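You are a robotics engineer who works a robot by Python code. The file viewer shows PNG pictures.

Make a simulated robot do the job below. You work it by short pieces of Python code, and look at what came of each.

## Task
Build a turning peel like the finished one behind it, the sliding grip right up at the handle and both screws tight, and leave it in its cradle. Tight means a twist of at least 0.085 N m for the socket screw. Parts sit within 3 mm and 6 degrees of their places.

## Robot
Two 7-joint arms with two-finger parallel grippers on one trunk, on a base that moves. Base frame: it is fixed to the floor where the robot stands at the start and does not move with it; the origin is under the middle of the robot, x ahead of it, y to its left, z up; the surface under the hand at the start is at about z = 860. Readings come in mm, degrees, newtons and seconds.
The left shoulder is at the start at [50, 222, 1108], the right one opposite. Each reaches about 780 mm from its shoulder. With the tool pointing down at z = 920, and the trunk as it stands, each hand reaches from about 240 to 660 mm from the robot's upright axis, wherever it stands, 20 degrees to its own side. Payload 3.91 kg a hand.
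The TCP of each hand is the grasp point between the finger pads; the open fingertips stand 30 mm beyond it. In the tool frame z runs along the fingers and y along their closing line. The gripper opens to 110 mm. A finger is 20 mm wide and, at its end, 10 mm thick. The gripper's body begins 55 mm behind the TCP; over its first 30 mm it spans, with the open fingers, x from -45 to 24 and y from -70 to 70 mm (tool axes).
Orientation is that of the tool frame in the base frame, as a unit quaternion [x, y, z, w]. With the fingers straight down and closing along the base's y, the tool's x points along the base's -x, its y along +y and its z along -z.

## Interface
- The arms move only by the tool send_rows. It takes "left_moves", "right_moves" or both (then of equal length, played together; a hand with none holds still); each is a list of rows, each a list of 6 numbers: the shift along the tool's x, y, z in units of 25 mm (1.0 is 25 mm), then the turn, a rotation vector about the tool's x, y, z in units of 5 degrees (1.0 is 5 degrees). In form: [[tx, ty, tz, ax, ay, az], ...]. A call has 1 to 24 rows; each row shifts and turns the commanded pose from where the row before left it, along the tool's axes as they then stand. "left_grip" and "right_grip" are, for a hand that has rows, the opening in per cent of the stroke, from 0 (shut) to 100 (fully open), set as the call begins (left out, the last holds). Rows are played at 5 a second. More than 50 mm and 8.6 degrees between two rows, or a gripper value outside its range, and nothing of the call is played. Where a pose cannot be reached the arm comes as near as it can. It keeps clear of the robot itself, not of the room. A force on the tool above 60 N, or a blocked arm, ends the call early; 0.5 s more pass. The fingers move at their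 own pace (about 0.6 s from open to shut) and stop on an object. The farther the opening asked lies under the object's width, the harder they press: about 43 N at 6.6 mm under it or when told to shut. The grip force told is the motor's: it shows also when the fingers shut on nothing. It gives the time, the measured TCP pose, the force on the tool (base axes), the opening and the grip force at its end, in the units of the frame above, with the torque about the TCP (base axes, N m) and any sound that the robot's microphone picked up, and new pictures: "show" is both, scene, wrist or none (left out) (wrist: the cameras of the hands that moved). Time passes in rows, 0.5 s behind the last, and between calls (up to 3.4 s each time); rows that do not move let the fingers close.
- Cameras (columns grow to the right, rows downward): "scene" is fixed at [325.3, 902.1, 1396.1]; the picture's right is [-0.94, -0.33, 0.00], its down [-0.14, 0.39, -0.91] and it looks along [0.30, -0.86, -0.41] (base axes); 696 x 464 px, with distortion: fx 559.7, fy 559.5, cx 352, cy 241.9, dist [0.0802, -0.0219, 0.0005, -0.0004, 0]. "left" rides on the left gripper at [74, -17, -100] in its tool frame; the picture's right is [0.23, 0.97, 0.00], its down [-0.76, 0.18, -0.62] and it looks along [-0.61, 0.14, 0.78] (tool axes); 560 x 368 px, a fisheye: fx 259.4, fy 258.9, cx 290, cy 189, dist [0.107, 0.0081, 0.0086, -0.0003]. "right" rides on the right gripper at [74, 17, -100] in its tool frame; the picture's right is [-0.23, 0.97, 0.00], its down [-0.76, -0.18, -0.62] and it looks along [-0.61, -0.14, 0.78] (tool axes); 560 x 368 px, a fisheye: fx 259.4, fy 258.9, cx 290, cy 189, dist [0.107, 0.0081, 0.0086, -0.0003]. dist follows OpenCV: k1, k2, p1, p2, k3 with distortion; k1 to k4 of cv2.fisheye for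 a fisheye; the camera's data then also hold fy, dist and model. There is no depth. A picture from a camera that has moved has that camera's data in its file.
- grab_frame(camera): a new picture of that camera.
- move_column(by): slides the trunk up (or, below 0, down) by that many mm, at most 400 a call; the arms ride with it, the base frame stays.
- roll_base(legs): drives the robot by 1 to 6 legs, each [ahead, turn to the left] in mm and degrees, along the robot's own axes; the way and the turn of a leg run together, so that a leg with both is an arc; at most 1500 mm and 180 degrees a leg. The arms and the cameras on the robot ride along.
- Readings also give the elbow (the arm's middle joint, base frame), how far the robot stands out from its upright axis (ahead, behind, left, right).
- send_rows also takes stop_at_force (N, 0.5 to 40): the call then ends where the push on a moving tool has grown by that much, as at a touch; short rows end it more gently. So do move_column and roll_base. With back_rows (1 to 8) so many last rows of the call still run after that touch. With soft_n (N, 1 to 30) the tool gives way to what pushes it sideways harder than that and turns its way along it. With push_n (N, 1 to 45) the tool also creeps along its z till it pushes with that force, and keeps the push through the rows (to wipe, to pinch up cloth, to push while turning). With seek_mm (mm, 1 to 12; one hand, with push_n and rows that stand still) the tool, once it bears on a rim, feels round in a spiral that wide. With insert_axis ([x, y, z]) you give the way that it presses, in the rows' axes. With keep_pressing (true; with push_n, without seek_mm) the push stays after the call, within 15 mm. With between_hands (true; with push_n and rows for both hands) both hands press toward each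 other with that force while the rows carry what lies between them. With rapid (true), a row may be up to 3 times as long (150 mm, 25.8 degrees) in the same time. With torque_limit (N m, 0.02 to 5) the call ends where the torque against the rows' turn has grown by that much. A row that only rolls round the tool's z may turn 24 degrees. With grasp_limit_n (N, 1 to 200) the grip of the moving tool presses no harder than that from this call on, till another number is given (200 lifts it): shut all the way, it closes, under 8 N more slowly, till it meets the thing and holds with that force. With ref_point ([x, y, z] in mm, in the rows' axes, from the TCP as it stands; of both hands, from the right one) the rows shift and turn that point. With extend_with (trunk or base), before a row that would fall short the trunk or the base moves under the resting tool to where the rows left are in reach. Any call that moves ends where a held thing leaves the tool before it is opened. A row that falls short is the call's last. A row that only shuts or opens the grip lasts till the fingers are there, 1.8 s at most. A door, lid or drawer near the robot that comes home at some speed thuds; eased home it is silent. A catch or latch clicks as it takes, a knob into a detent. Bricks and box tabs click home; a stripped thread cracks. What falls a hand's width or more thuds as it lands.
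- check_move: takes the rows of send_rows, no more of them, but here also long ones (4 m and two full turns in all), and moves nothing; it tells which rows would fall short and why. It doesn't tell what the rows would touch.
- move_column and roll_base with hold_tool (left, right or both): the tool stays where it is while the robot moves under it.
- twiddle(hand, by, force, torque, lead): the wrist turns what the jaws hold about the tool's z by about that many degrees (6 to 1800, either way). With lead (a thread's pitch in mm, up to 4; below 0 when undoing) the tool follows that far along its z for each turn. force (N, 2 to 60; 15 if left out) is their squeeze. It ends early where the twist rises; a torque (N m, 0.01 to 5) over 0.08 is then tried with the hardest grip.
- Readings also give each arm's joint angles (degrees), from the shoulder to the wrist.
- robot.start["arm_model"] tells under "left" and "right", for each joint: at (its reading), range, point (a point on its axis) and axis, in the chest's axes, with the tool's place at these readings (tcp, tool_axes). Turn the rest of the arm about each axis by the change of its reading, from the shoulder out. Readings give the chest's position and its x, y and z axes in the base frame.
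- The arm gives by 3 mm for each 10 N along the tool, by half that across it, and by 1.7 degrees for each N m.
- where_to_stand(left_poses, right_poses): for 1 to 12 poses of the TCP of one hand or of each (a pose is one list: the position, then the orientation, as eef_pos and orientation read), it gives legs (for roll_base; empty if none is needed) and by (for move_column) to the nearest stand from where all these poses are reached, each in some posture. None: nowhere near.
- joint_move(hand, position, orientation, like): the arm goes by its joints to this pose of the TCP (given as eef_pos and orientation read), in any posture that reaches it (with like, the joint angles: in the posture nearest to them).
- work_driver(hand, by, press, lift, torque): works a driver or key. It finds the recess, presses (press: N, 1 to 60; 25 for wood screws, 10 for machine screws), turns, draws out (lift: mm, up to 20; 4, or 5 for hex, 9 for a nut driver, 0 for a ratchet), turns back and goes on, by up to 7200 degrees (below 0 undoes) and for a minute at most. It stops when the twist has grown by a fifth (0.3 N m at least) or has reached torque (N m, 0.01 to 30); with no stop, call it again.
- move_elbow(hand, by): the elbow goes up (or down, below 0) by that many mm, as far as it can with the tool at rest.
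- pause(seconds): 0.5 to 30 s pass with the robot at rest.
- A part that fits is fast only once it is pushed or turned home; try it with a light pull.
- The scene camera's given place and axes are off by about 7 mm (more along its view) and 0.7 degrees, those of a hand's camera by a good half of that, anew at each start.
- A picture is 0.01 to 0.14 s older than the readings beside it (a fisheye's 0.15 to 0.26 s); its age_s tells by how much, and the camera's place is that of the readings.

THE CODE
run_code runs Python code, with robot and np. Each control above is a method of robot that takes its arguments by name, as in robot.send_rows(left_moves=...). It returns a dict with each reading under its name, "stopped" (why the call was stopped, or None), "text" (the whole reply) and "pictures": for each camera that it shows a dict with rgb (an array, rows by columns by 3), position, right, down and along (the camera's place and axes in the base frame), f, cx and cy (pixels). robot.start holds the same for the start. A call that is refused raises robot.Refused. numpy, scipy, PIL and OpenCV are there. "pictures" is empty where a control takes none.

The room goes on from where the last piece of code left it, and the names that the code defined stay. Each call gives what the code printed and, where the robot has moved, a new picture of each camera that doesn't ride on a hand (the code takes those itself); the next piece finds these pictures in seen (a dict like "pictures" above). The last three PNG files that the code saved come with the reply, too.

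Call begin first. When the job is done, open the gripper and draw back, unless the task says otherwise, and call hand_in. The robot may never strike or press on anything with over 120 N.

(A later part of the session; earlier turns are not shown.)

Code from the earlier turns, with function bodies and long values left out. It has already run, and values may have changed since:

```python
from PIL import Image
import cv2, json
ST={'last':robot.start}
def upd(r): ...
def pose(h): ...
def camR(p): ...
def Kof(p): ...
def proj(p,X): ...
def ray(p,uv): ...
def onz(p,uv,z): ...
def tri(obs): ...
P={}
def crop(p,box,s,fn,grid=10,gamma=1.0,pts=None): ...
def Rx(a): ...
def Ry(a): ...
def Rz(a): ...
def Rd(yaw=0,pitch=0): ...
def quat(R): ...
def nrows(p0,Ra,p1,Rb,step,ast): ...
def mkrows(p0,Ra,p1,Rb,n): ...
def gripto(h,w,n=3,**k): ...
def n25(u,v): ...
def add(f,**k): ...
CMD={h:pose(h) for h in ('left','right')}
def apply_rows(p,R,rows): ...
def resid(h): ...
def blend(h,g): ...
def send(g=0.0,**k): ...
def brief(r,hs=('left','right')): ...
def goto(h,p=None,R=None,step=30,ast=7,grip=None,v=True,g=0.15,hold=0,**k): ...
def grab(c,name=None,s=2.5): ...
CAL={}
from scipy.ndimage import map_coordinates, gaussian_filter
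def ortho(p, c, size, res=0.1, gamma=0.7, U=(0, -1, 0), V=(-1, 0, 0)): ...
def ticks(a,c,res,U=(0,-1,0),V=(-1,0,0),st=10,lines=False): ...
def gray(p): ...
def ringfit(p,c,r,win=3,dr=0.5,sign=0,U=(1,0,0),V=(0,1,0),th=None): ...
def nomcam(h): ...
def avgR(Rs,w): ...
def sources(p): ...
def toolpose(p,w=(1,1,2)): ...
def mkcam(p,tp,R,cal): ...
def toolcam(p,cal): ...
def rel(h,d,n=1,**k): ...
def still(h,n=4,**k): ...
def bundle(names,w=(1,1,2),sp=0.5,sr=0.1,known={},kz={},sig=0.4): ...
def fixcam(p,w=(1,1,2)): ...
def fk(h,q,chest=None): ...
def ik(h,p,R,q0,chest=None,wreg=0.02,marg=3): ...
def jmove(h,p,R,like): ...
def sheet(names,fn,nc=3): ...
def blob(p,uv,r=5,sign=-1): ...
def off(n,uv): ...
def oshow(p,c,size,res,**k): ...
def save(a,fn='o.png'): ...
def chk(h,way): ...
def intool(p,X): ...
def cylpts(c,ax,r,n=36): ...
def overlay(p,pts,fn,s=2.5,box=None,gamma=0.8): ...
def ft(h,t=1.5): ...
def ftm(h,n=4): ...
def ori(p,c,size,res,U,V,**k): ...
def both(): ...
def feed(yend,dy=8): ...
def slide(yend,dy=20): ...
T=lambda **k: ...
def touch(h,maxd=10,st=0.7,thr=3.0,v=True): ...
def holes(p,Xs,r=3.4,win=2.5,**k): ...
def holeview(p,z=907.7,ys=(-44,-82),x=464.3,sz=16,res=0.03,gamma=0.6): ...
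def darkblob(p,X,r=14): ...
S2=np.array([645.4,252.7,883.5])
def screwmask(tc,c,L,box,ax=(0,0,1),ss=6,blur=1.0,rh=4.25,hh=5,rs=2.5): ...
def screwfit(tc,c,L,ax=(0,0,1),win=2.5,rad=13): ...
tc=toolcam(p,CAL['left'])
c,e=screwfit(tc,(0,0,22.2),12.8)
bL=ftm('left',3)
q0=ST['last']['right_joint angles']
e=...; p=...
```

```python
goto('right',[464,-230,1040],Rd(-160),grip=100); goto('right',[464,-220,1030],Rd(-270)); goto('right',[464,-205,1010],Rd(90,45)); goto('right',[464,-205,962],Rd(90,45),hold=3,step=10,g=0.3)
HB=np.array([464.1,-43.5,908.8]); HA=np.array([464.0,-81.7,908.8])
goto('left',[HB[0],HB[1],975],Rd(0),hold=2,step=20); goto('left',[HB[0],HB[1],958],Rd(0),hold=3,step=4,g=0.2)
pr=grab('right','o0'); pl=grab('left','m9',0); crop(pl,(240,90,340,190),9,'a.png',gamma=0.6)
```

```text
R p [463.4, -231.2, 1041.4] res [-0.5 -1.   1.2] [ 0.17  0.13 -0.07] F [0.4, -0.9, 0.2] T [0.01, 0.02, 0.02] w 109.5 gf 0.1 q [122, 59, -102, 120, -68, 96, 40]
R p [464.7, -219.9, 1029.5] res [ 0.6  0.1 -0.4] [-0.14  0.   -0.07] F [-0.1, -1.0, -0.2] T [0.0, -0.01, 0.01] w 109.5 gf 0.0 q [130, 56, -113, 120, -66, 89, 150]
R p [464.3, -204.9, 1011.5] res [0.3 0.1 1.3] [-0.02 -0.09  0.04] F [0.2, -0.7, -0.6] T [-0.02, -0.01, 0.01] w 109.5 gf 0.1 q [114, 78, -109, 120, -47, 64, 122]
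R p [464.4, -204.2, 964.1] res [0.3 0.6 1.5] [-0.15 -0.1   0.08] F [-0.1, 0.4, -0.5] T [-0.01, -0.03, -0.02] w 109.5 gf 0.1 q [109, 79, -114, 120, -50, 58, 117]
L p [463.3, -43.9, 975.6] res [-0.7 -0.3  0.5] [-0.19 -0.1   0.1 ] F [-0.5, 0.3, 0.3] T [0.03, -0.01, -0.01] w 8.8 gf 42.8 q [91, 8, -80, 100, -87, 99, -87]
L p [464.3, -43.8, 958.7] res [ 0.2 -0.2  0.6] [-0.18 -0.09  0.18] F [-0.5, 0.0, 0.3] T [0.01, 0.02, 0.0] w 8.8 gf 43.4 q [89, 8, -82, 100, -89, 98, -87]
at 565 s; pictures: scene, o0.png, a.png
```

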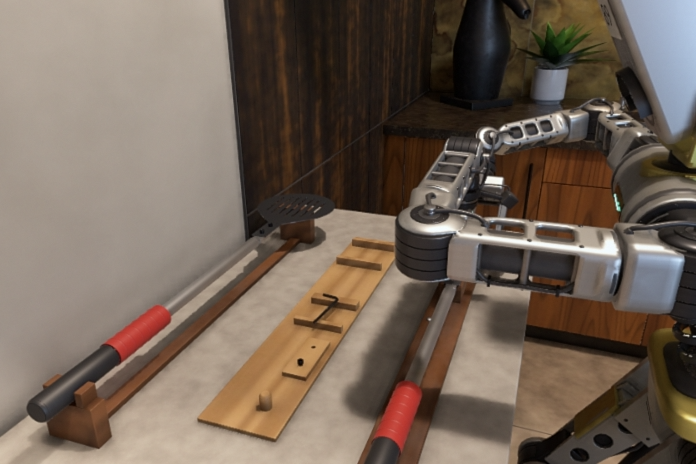

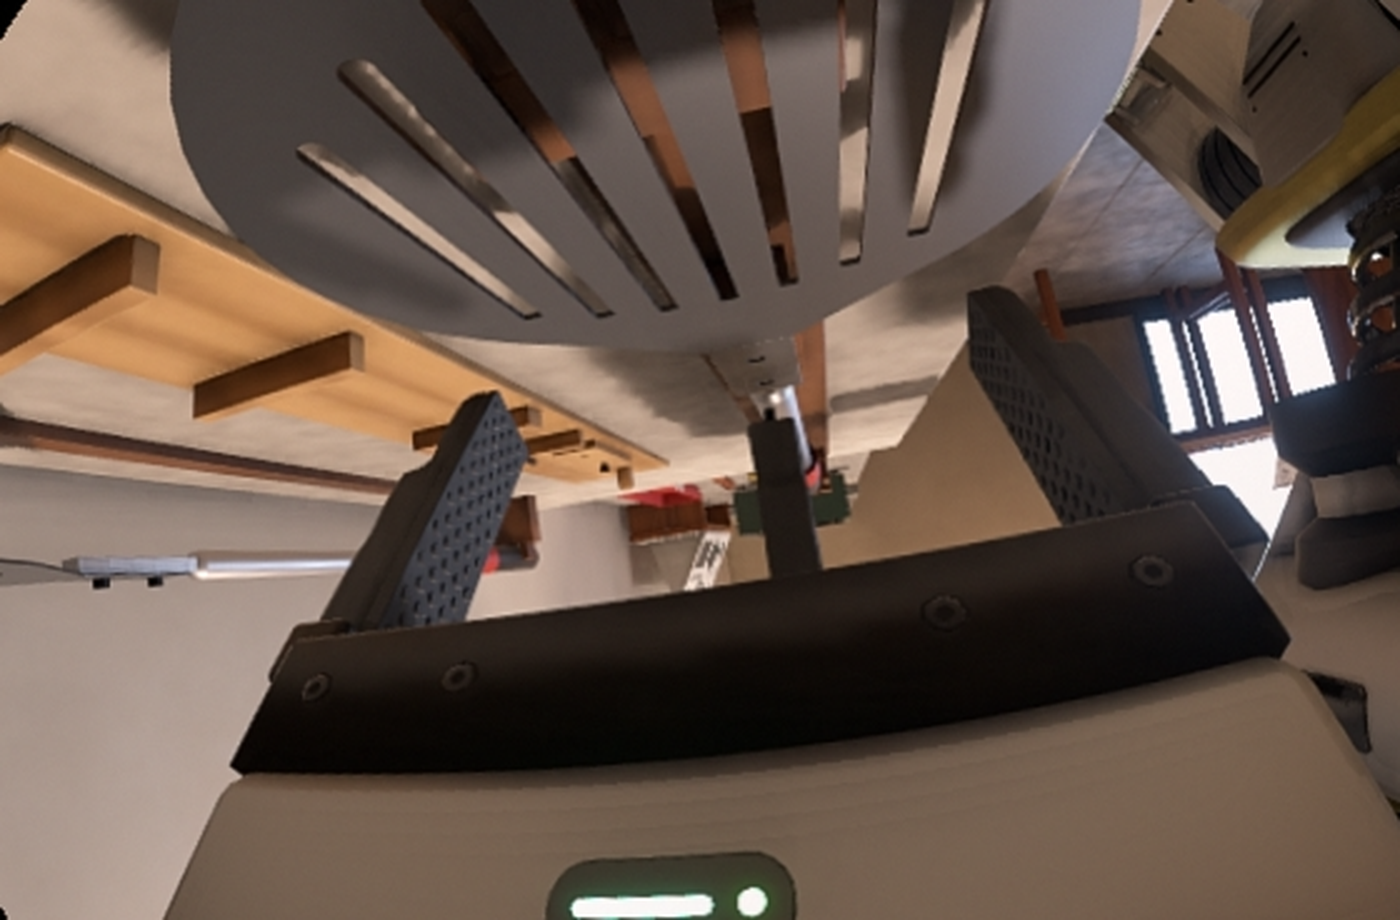

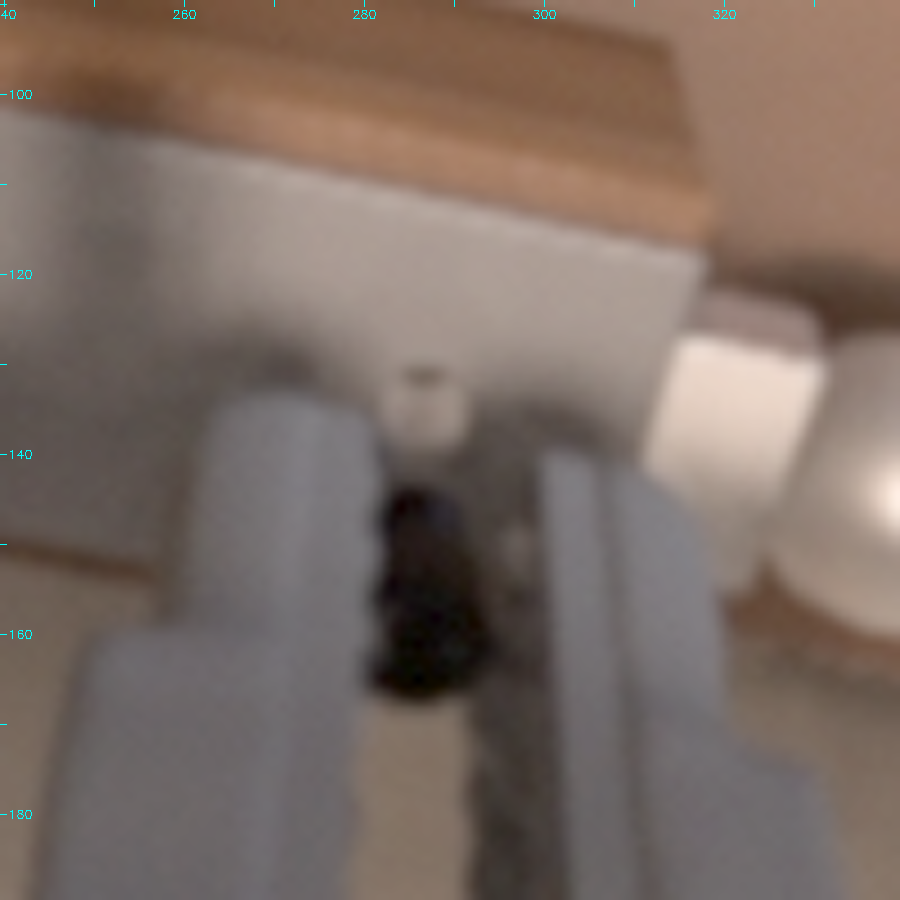

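```python
def side(p,y,size=(44,50),res=0.08,zc=922,gamma=0.6,x=464): return oshow(p,(x,y,zc),size,res,U=(1,0,0),V=(0,0,-1),st=5,gamma=gamma)
a=side(pr,HB[1]); 
goto('left',CMD['left'][0]+[0,0,-7],hold=3,step=2,g=0)
pr=grab('right','o1',0); pl=grab('left','m10',0)
save(np.hstack([a,side(pr,HB[1])]))
save(np.hstack([oshow(P[n],(464,-43.5,908.8),(36,40),0.07,st=5,gamma=0.7) for n in ('m9','m10')]),'a.png')
```

```text
L p [465.4, -43.5, 952.4] res [1.3 0.1 1.3] [-0.18 -0.09  0.18] F [0.6, -0.7, -0.3] T [0.0, 0.02, -0.01] w 8.8 gf 43.3 q [89, 8, -83, 101, -90, 97, -87]
at 567 s; pictures: scene, o.png, a.png
```

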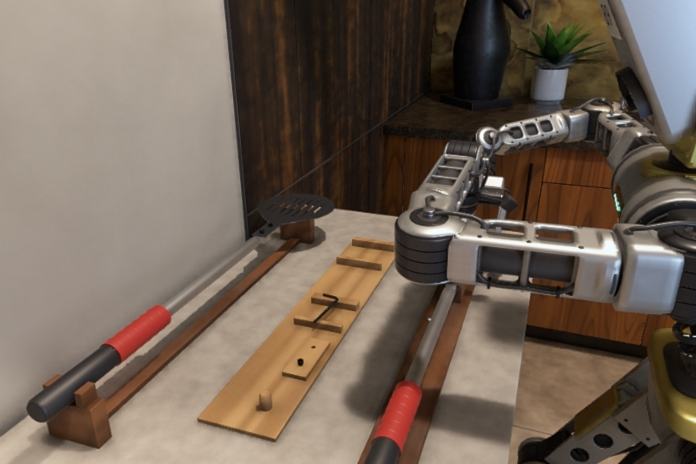

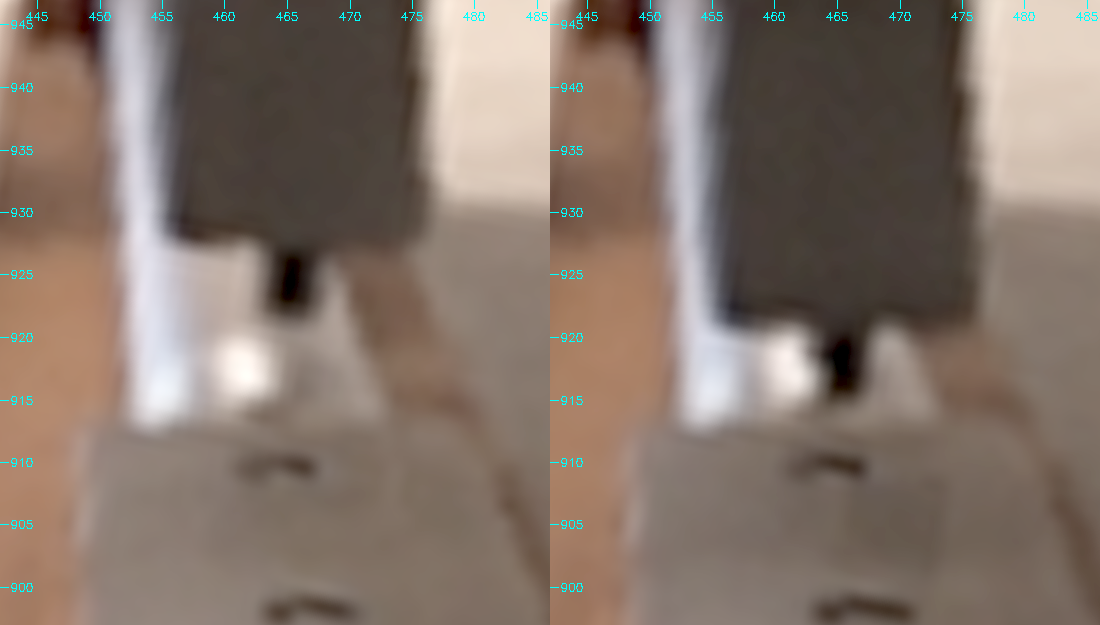

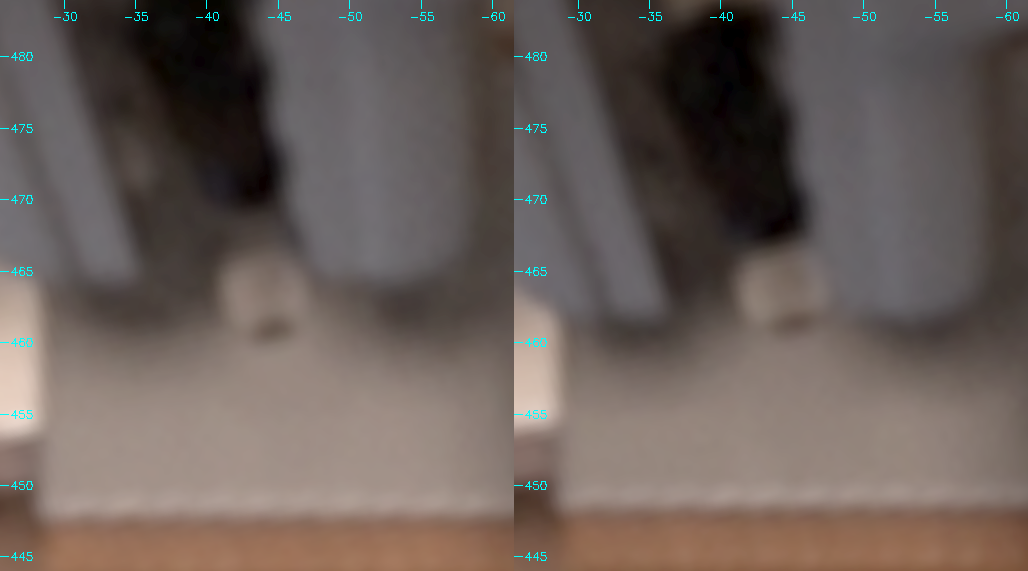

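```python
goto('left',CMD['left'][0]+[-1.0,-0.4,-4],hold=3,step=1.5,g=0)
pr=grab('right','o2',0); a=side(pr,HB[1]); bL=ftm('left',3)
for i in range(12):
    r=goto('left',CMD['left'][0]+[0,0,-0.7],hold=4,g=0,v=False); f=np.array(r['left_force'])-bL[:3]; print(CMD['left'][0][2].round(1),r['left_eef_pos'],f,r['text'].count('sound'))
    if f[2]>3 or np.abs(f[:2]).max()>4: break
pr=grab('right','o3',0); save(np.hstack([a,side(pr,HB[1])]))
pl=grab('left','m11',0); crop(pl,(240,100,340,200),9,'a.png',gamma=0.6)
```

```text
L p [463.1, -43.4, 949.2] res [-0.   0.6  2.1] [-0.18 -0.09  0.18] F [-0.4, 0.2, 0.1] T [-0.01, 0.02, 0.0] w 8.8 gf 42.9 q [88, 8, -83, 101, -90, 97, -87]
946.4 [463.6, -43.3, 948.4] [ 0.3   0.   -0.57] 0
945.7 [463.4, -43.6, 946.6] [ 0.1  -1.2  -0.47] 0
945.0 [462.9, -44.5, 945.4] [-0.1   0.   -0.37] 0
944.3 [462.6, -43.7, 944.4] [ 0.6  -0.7  -0.47] 0
943.6 [463.4, -43.6, 945.2] [0.4  0.3  0.33] 0
942.9 [463.6, -42.9, 943.3] [ 0.7  -0.1  -0.77] 0
942.2 [464.6, -44.0, 942.7] [ 0.4  -0.5   0.23] 0
941.5 [464.6, -44.0, 942.7] [-0.2  -0.3  -0.97] 0
940.8 [464.0, -44.2, 940.4] [-0.5  -0.1  -1.67] 0
940.1 [464.0, -44.2, 940.5] [-0.   -0.7  -2.67] 0
939.4 [463.8, -44.0, 940.4] [ 3.3  -2.   -1.87] 0
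938.7 [463.8, -44.0, 940.3] [ 2.3  -2.4   1.33] 0
at 583 s; pictures: scene, o.png, a.png
```

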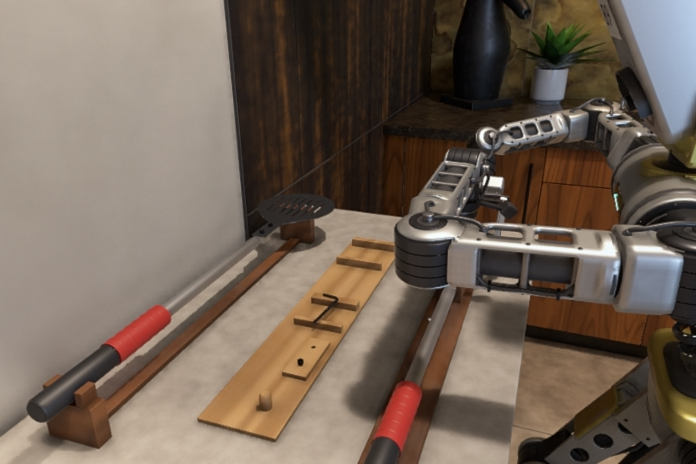

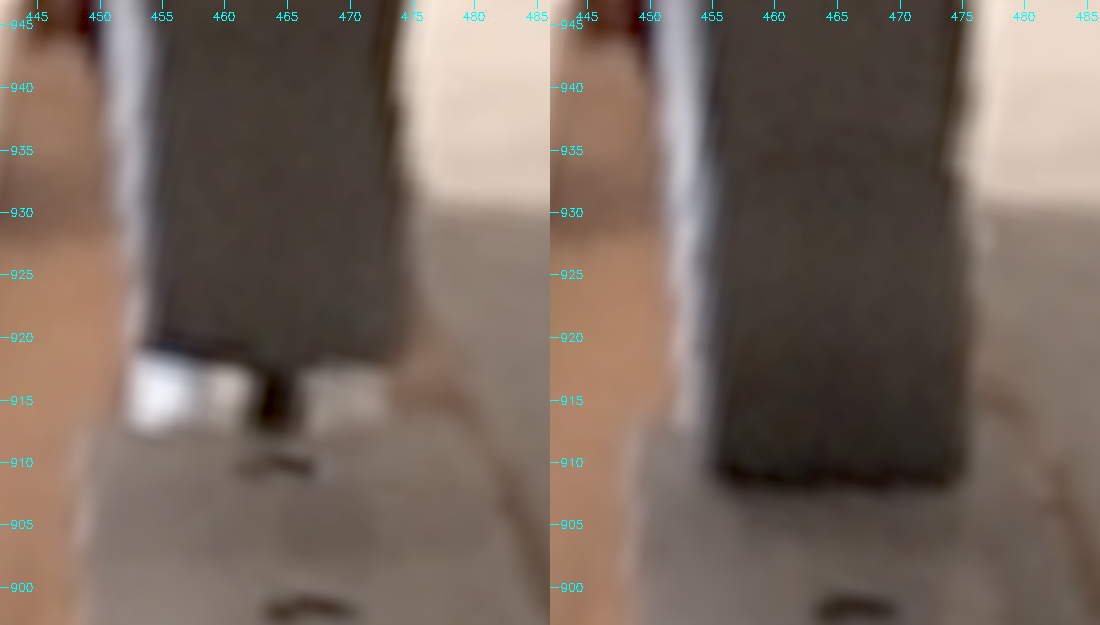

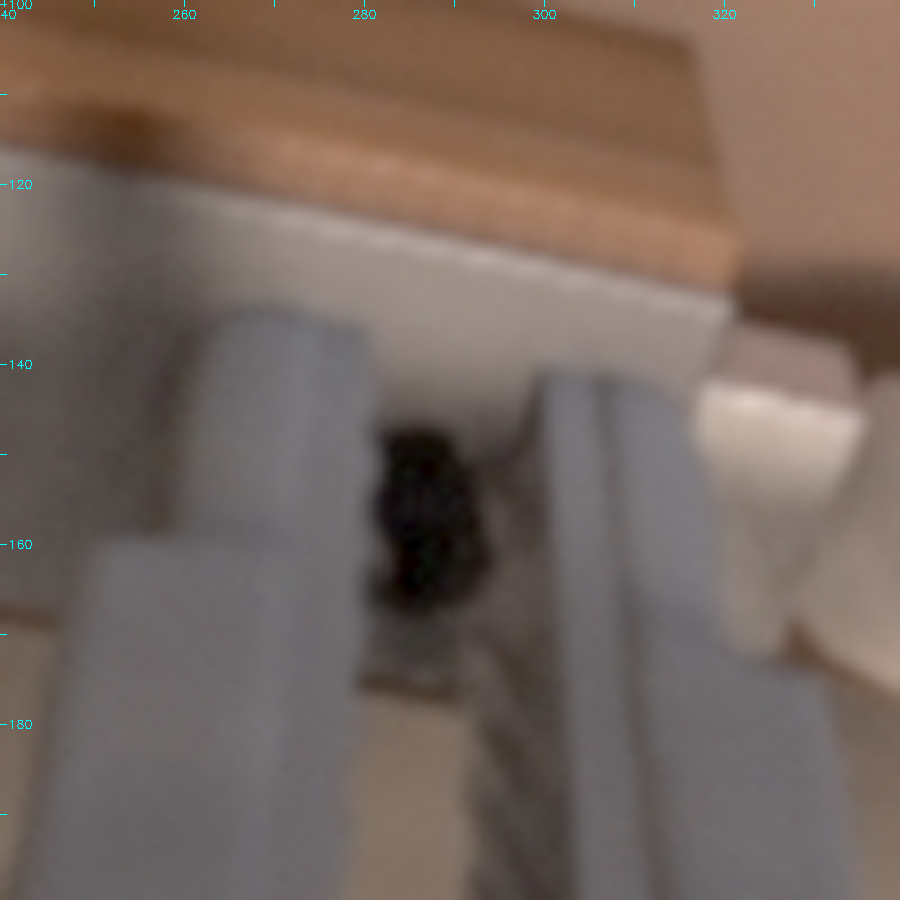

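```python
goto('left',CMD['left'][0]+[0,0,0.5],hold=3,g=0); print(ftm('left',2)-bL)
gripto('left',22,4); print(ftm('left',2)-bL)
pl=grab('left','m12',0); crop(pl,(240,100,340,200),9,'a.png',gamma=0.6)
goto('left',CMD['left'][0]+[0,0,18],hold=3,step=3,g=0)
pr=grab('right','o4',0); save(side(pr,HB[1]))
pl=grab('left','m13',0); print(screwfit(pl,(464.1,-43.7,918),9.2,ax=(0,0,-1)),screwfit(P['m12'],(464.1,-43.7,918),9.2,ax=(0,0,-1)),P['m12']['tp'][0])
```

```text
L p [463.8, -44.0, 940.3] res [ 0.7 -0.   1.1] [-0.07 -0.09  0.18] F [1.7, -2.1, -0.7] T [0.02, -0.15, 0.0] w 8.8 gf 43.2 q [88, 8, -84, 101, -91, 96, -87]
[ 3.1  -2.15 -1.02  0.04 -0.06  0.06]
L p [462.1, -43.5, 940.0] res [-1.   0.5  0.8] [-0.07 -0.09  0.18] F [0.2, 0.0, -0.4] T [0.04, 0.0, -0.05] w 21.7 gf 0.1 q [88, 8, -84, 102, -91, 96, -86]
[ 0.65 -0.2  -0.77 -0.03 -0.01  0.01]
L p [463.5, -44.2, 958.1] res [ 0.4 -0.2  0.9] [-0.07 -0.09  0.18] F [-0.5, -0.4, 0.0] T [-0.02, 0.01, 0.02] w 21.7 gf 0.1 q [89, 8, -82, 101, -89, 98, -87]
(array([464.2, -44.3, 918. ]), np.float64(24.89168187601232)) (array([464. , -43.9, 918. ]), np.float64(21.421113959547206)) [462.67 -43.48 939.45]
at 589 s; pictures: scene, a.png, o.png
```

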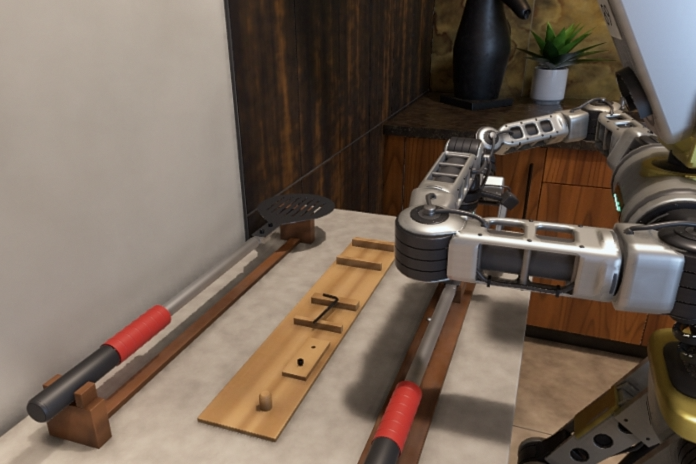

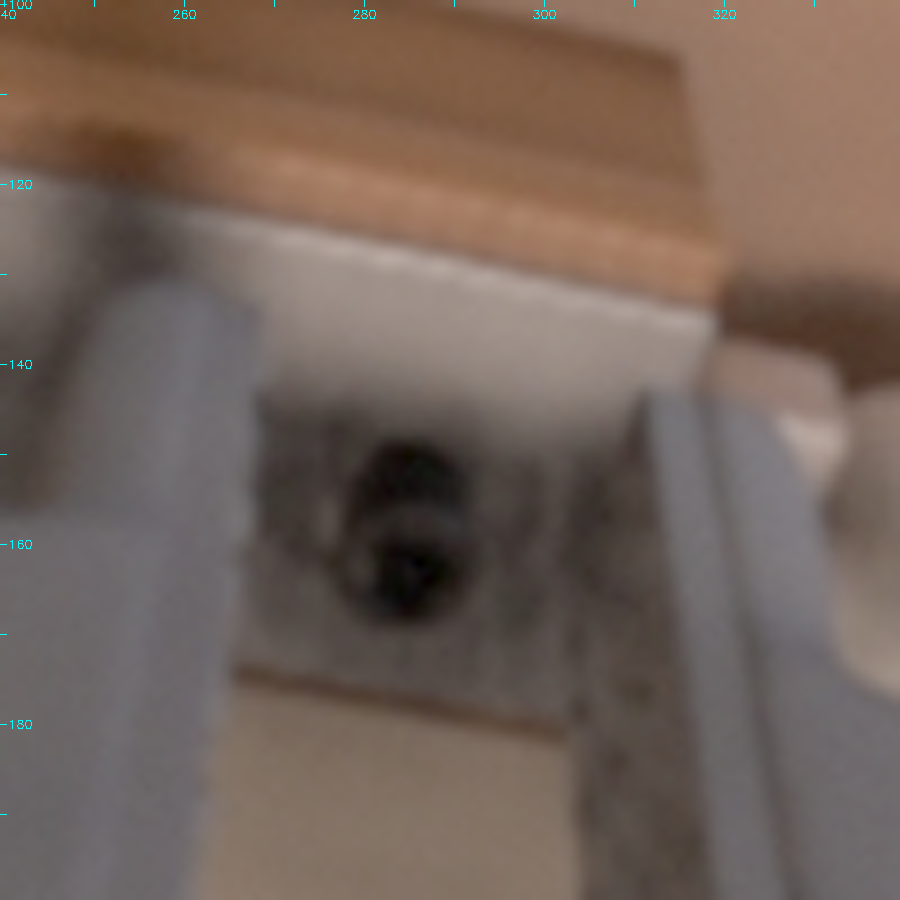

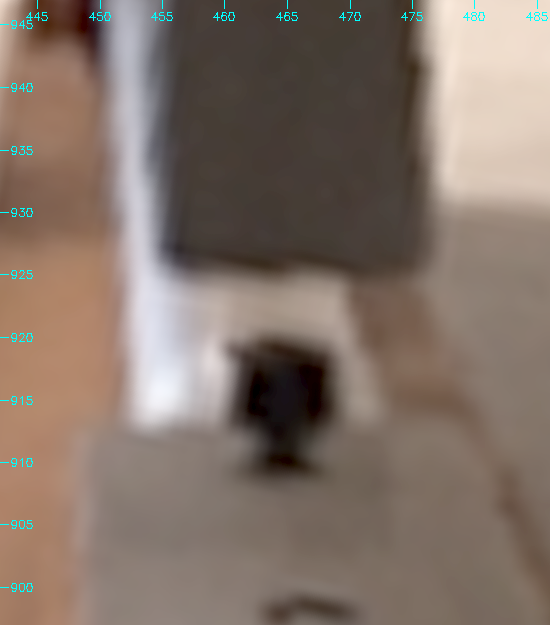

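```python
goto('left',[464.1,-44.0,940.3],hold=3,step=3,g=0)
gripto('left',14,3)
def twid(h,**k):
    r=upd(robot.twiddle(hand=h,**k)); brief(r,(h,)); return r
r=twid('left',by=720,force=15,torque=0.05,lead=0.1); print(r['time_s'])
```

```text
L p [464.9, -43.3, 941.5] res [0.8 0.7 1.2] [-0.07 -0.09  0.18] F [0.0, -0.6, 0.0] T [0.02, -0.05, 0.03] w 21.7 gf 0.0 q [88, 8, -84, 101, -91, 96, -87]
L p [464.9, -43.2, 941.5] res [0.8 0.8 1.2] [-0.07 -0.09  0.18] F [0.0, 0.9, -0.4] T [0.01, 0.02, 0.0] w 13.6 gf 0.0 q [88, 8, -84, 101, -91, 96, -87]
L p [464.1, -43.9, 939.6] res [ 0.   0.1 -0.7] [-0.3  -0.09 -0.05] F [0.6, 0.2, 1.2] T [0.0, 0.0, 0.01] w 16.9 gf 0.0 q [89, 8, -86, 101, -90, 94, -87]
  stopped: None | fingers rolled: 720.0 / strokes: 5
635.5
at 636 s; pictures: scene
```

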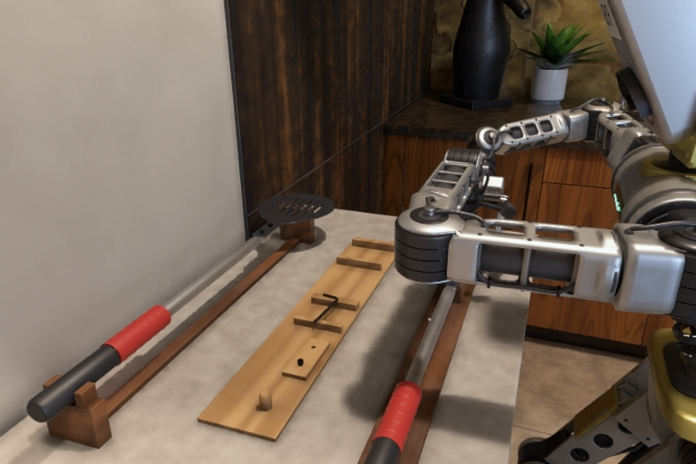

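```python
CMD['left']=(CMD['left'][0]+[0,0,-0.2],CMD['left'][1])
goto('left',CMD['left'][0]+[0,0,22],hold=3,step=3,g=0.2,grip=35)
pr=grab('right','o5',0); save(np.hstack([side(P['o4'],HB[1]),side(pr,HB[1])]))
pl=grab('left','m14',0); save(oshow(pl,(464,-60,908.8),(100,50),0.1,st=5,gamma=0.7),'a.png')
```

```text
L p [463.7, -44.1, 959.6] res [-0.3 -0.1 -2. ] [-0.24 -0.07 -0.04] F [0.3, 0.0, -0.5] T [-0.01, -0.04, -0.01] w 37.9 gf 0.0 q [91, 8, -84, 101, -88, 96, -87]
at 638 s; pictures: scene, o.png, a.png
```

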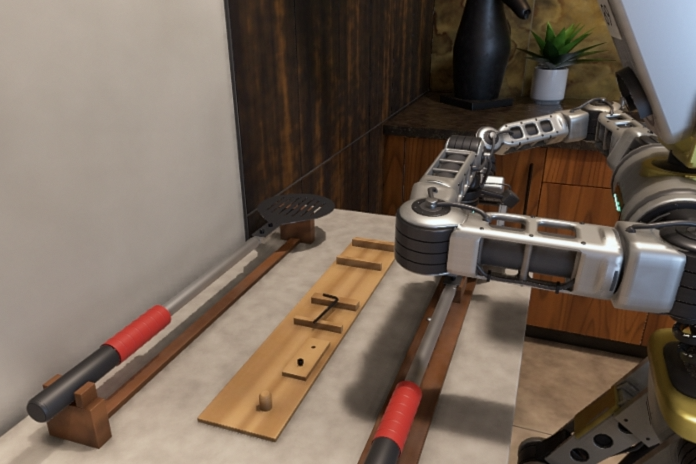

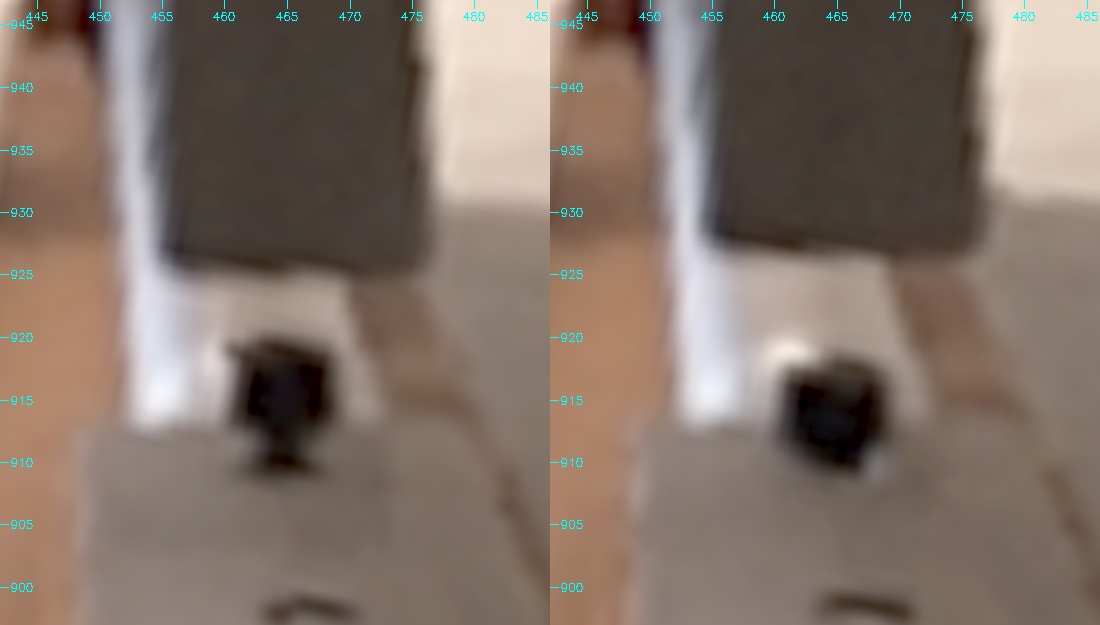

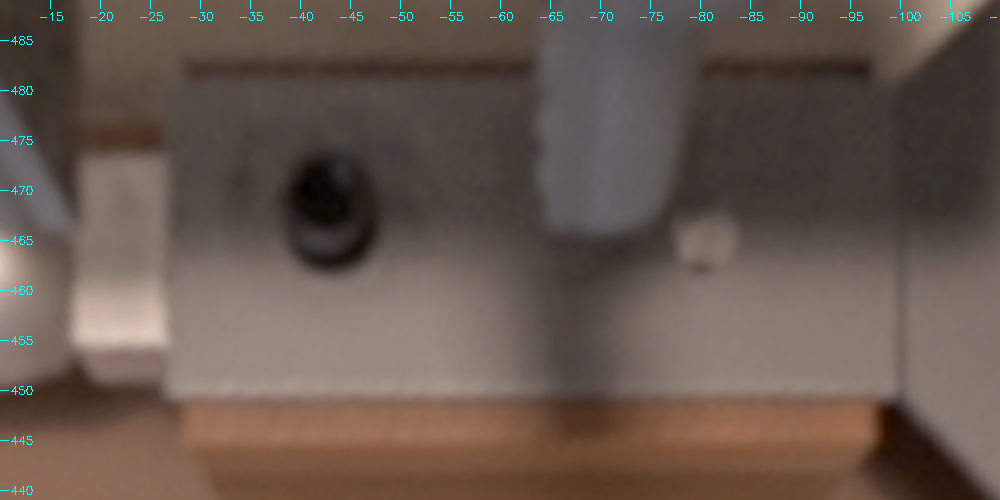

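```python
goto('left',[500,40,1000],Rd(30)); goto('left',[S2[0],S2[1],960],Rd(90))
goto('right',[464,-205,1000],Rd(90,10))
goto('right',[480,-12,952],Rd(90),hold=3,step=20,g=0.2); p=grab('right','o6',0); print(p['position'])
save(np.vstack([holeview(p,908,ys=(-44,-82),res=0.032),oshow(p,(464,-55,908),(100,44),0.1,st=5)]))
```

```text
L p [500.3, 40.6, 1001.8] res [0.3 0.5 1.5] [-0.21  0.04  0.13] F [-0.2, -0.7, 0.1] T [-0.01, 0.01, 0.01] w 37.9 gf 0.1 q [95, 23, -80, 104, -83, 100, -68]
L p [646.1, 251.9, 960.0] res [ 0.6 -0.7 -0. ] [-0.34  0.21 -0.14] F [1.0, 0.6, -0.3] T [-0.01, 0.01, -0.03] w 37.9 gf 0.0 q [90, 40, -83, 75, -91, 97, -56]
R p [463.9, -204.9, 999.9] res [-0.1  0.1 -0.1] [ 0.06  0.01 -0.14] F [0.3, 0.4, 0.5] T [0.0, 0.02, 0.0] w 109.5 gf 0.0 q [124, 61, -112, 123, -67, 79, 148]
R p [478.9, -9.5, 950.3] res [-0.9  2.  -1.4] [ 0.06 -0.19 -0.06] F [0.3, 0.1, 0.4] T [0.0, 0.03, 0.0] w 109.5 gf 0.1 q [116, 14, -111, 106, -69, 70, 173]
[ 463.37  -84.41 1053.83]
at 646 s; pictures: scene, o.png
```

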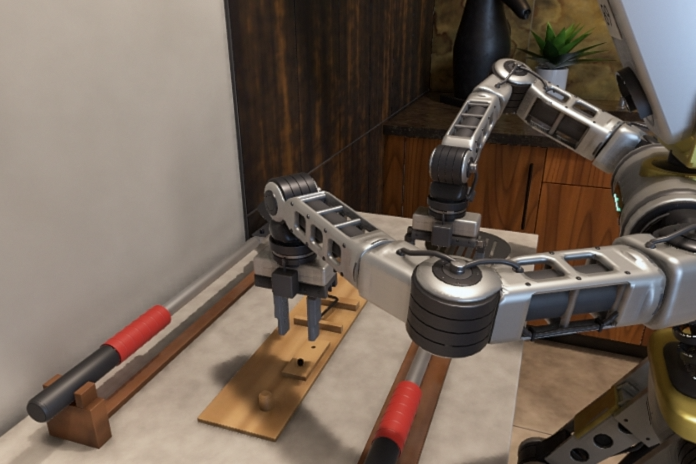

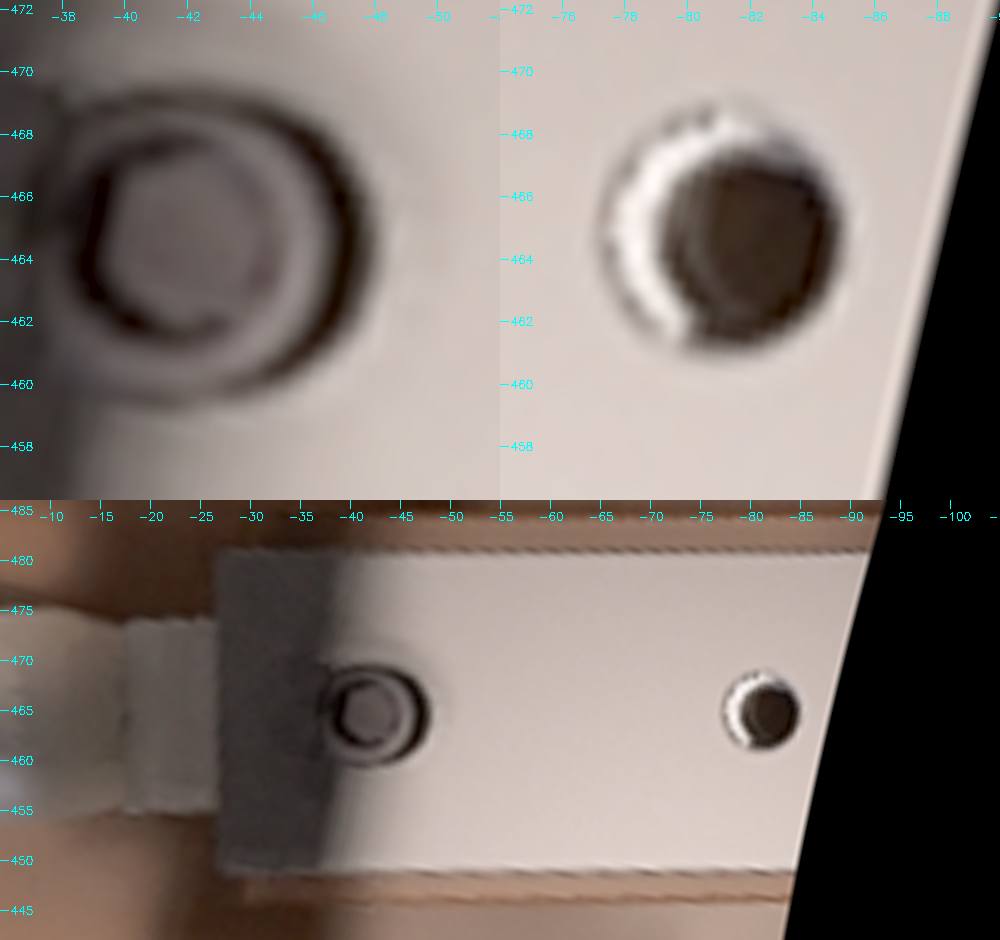

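```python
goto('right',[470,-100,1000],Rd(90),step=20); goto('right',[464,-235,1010],Rd(90,45)); goto('right',[464,-240,962],Rd(90,45),hold=3,step=10,g=0.3)
goto('left',[S2[0],S2[1],922],Rd(90),hold=3,step=6,g=0.2,grip=18)
goto('left',[S2[0],S2[1],908.3],hold=3,step=3,g=0)
p=grab('left','m15',0); tc=toolcam(p,CAL['left']); c,e=screwfit(tc,(0,0,p['tp'][0][2]-884.8),12.8); print(c,e,p['tp'][0])
overlay(tc,np.vstack([cylpts(c,(0,0,1),4.25,16),cylpts(c+[0,0,12.8],(0,0,1),2.5,12)]),'a.png',10,(230,110,350,200),0.5);
```

```text
R p [470.4, -101.8, 1000.1] res [ 0.3 -1.5  0.1] [0.14 0.14 0.07] F [0.2, -0.6, -0.7] T [0.0, -0.02, -0.01] w 109.5 gf 0.2 q [123, 33, -111, 116, -66, 78, 165]
R p [465.4, -233.9, 1012.4] res [1.2 0.9 2. ] [-0.02 -0.27  0.11] F [0.5, 0.3, 0.6] T [0.0, -0.03, 0.0] w 109.5 gf 0.1 q [113, 82, -107, 117, -46, 69, 118]
R p [464.9, -239.9, 962.8] res [0.6 0.1 0.6] [-0.07 -0.13  0.01] F [-1.1, 0.9, -0.9] T [0.0, 0.01, -0.01] w 109.5 gf 0.1 q [107, 83, -110, 117, -49, 64, 112]
L p [646.2, 253.1, 920.3] res [ 0.6  0.3 -1.4] [-0.26 -0.    0.13] F [0.3, -0.9, -0.7] T [0.01, 0.03, 0.0] w 19.8 gf 0.1 q [87, 41, -84, 76, -93, 93, -55]
L p [645.0, 252.7, 906.7] res [-0.4  0.  -1.6] [-0.26 -0.    0.13] F [0.3, 0.3, 0.6] T [0.01, -0.01, 0.0] w 19.8 gf 0.1 q [85, 41, -84, 76, -94, 92, -55]
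[ 0.9   2.1  22.38] 33.52217371829758 [645.58 252.76 907.18]
at 655 s; pictures: scene, a.png
```

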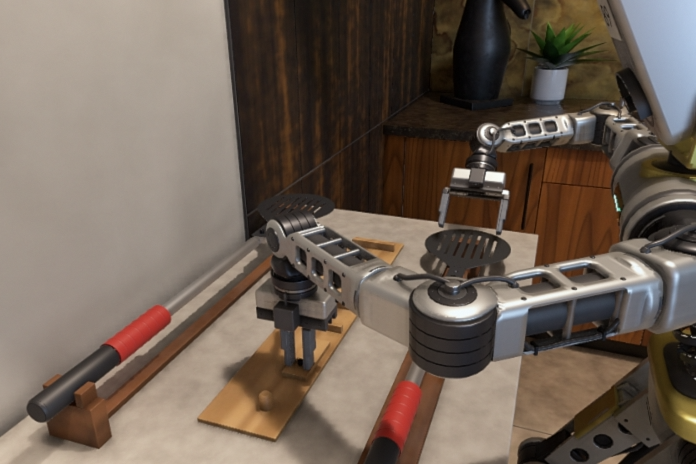

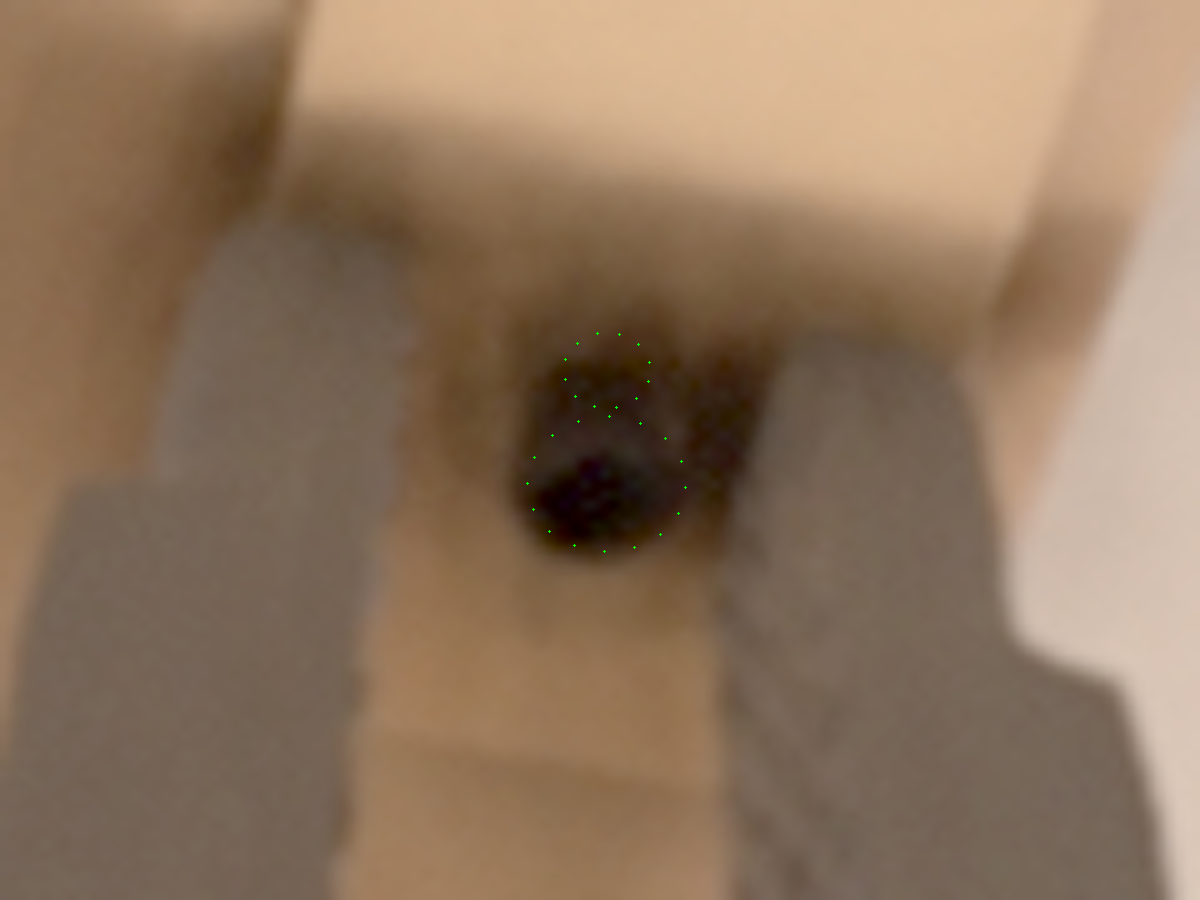

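```python
goto('left',CMD['left'][0]+[-1.3,0,0.5],hold=4,g=0)
p=grab('left','m16',0); tc=toolcam(p,CAL['left']); c=np.array([0,0,23.])
a=overlay(tc,np.vstack([cylpts(c,(0,0,1),4.25,16),cylpts(c+[0,0,12.8],(0,0,1),2.5,12)]),None,8,(250,110,330,200),0.5)
bL=ftm('left',2)
gripto('left',12,3); gripto('left',0,5); print(ftm('left',3)-bL)
for i in range(2):
    r=goto('left',CMD['left'][0]+[0,0,4],step=1.5,hold=2,g=0)
goto('left',CMD['left'][0]+[0,0,50],step=8,hold=2,g=0.1)
p=grab('left','m17',0); b=overlay(toolcam(p,CAL['left']),np.vstack([cylpts(c,(0,0,1),4.25,16),cylpts(c+[0,0,14.8],(0,0,1),2.2,12)]),None,8,(250,110,330,200),0.5)
save(np.hstack([a,b]),'a.png')
```

```text
L p [645.1, 253.5, 907.0] res [ 1.   0.8 -1.8] [-0.26 -0.    0.13] F [-0.3, -0.1, -0.5] T [-0.02, -0.01, 0.02] w 19.8 gf 0.1 q [85, 41, -84, 76, -94, 92, -55]
L p [644.9, 253.4, 907.0] res [ 0.8  0.7 -1.8] [ 0.06 -0.32  0.05] F [0.0, 0.1, 0.4] T [0.0, 0.01, 0.01] w 12.2 gf 0.0 q [85, 41, -84, 77, -94, 91, -55]
L p [644.9, 253.4, 907.1] res [ 0.8  0.7 -1.7] [ 0.06 -0.32  0.05] F [0.3, 0.2, -0.7] T [0.01, 0.02, 0.0] w 9.0 gf 42.7 q [85, 41, -84, 77, -94, 91, -55]
[ 0.2  -0.    0.37  0.    0.   -0.  ]
L p [645.5, 251.5, 910.4] res [ 1.4 -1.2 -2.4] [ 0.06 -0.32  0.05] F [0.1, 0.4, -1.2] T [-0.01, 0.01, -0.03] w 9.0 gf 42.3 q [85, 41, -84, 77, -94, 92, -54]
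L p [645.1, 252.2, 915.4] res [ 1.  -0.5 -1.4] [-0.1  -0.32  0.05] F [0.7, 0.2, -0.2] T [0.01, -0.01, -0.04] w 9.0 gf 42.5 q [85, 41, -84, 77, -94, 92, -54]
L p [646.0, 253.2, 964.0] res [ 1.7  0.5 -2.5] [ 0.06 -0.29  0.04] F [0.1, 0.3, -0.3] T [-0.02, -0.01, -0.03] w 9.0 gf 42.4 q [90, 41, -82, 76, -92, 98, -55]
at 665 s; pictures: scene, a.png
```

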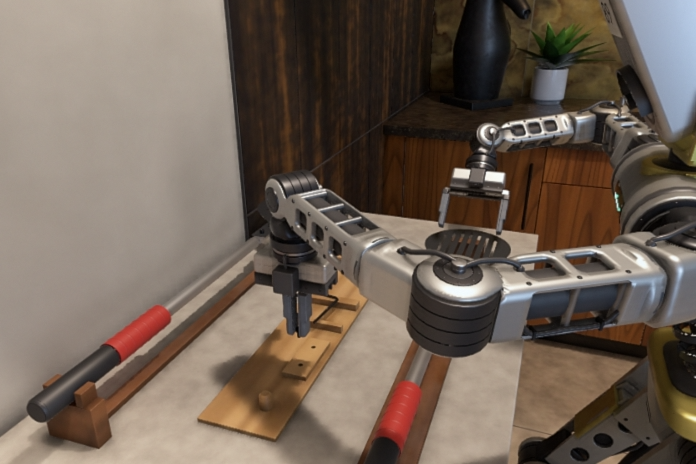

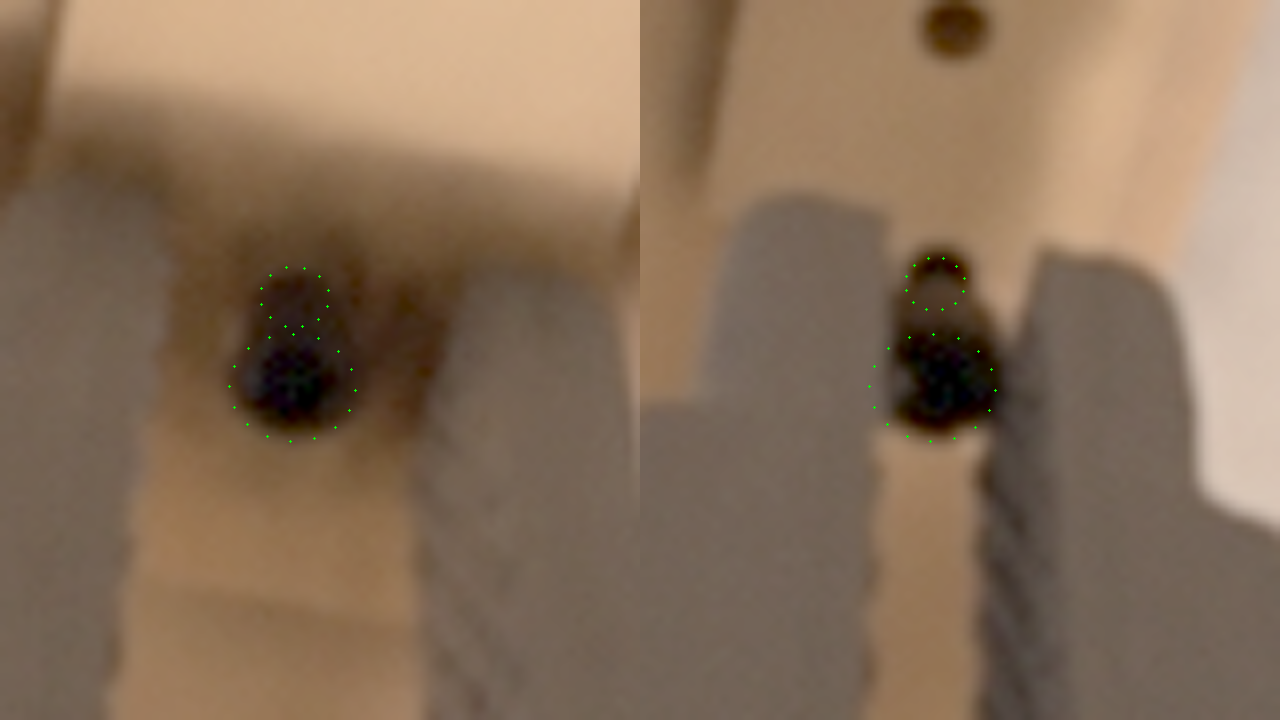

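```python
HA=np.array([464.4,-82.0,908.8])
goto('left',[HA[0]+0.5,HA[1],980],Rd(0),hold=2,step=20); goto('left',[HA[0]+0.5,HA[1],958],Rd(0),hold=3,step=4,g=0.2); goto('left',CMD['left'][0]+[0,0,-7],hold=3,step=2,g=0)
pr=grab('right','o7',0); pl=grab('left','m18',0)
save(np.hstack([side(pr,HA[1]),oshow(pl,(464,-82,908.8),(44,50),0.08,st=5,gamma=0.7)])); print(pl['tp'][0])
```

```text
L p [464.7, -83.1, 980.3] res [-0.2 -0.9  0.3] [-0.1  -0.29  0.  ] F [-0.1, 0.9, 0.2] T [-0.01, 0.01, -0.01] w 9.0 gf 42.3 q [92, 0, -82, 93, -88, 98, -87]
L p [463.9, -81.7, 957.5] res [-0.8  0.2 -0.4] [-0.09 -0.28  0.  ] F [0.9, -0.7, 1.0] T [0.02, -0.03, 0.03] w 9.0 gf 43.1 q [90, 1, -84, 94, -90, 96, -87]
L p [463.6, -81.4, 950.4] res [-1.1  0.5 -0.5] [-0.09 -0.28  0.  ] F [-0.1, 0.3, -0.9] T [-0.01, -0.01, -0.01] w 9.0 gf 42.8 q [90, 1, -84, 94, -90, 95, -87]
[464.31 -82.01 951.05]
at 673 s; pictures: scene, o.png
```

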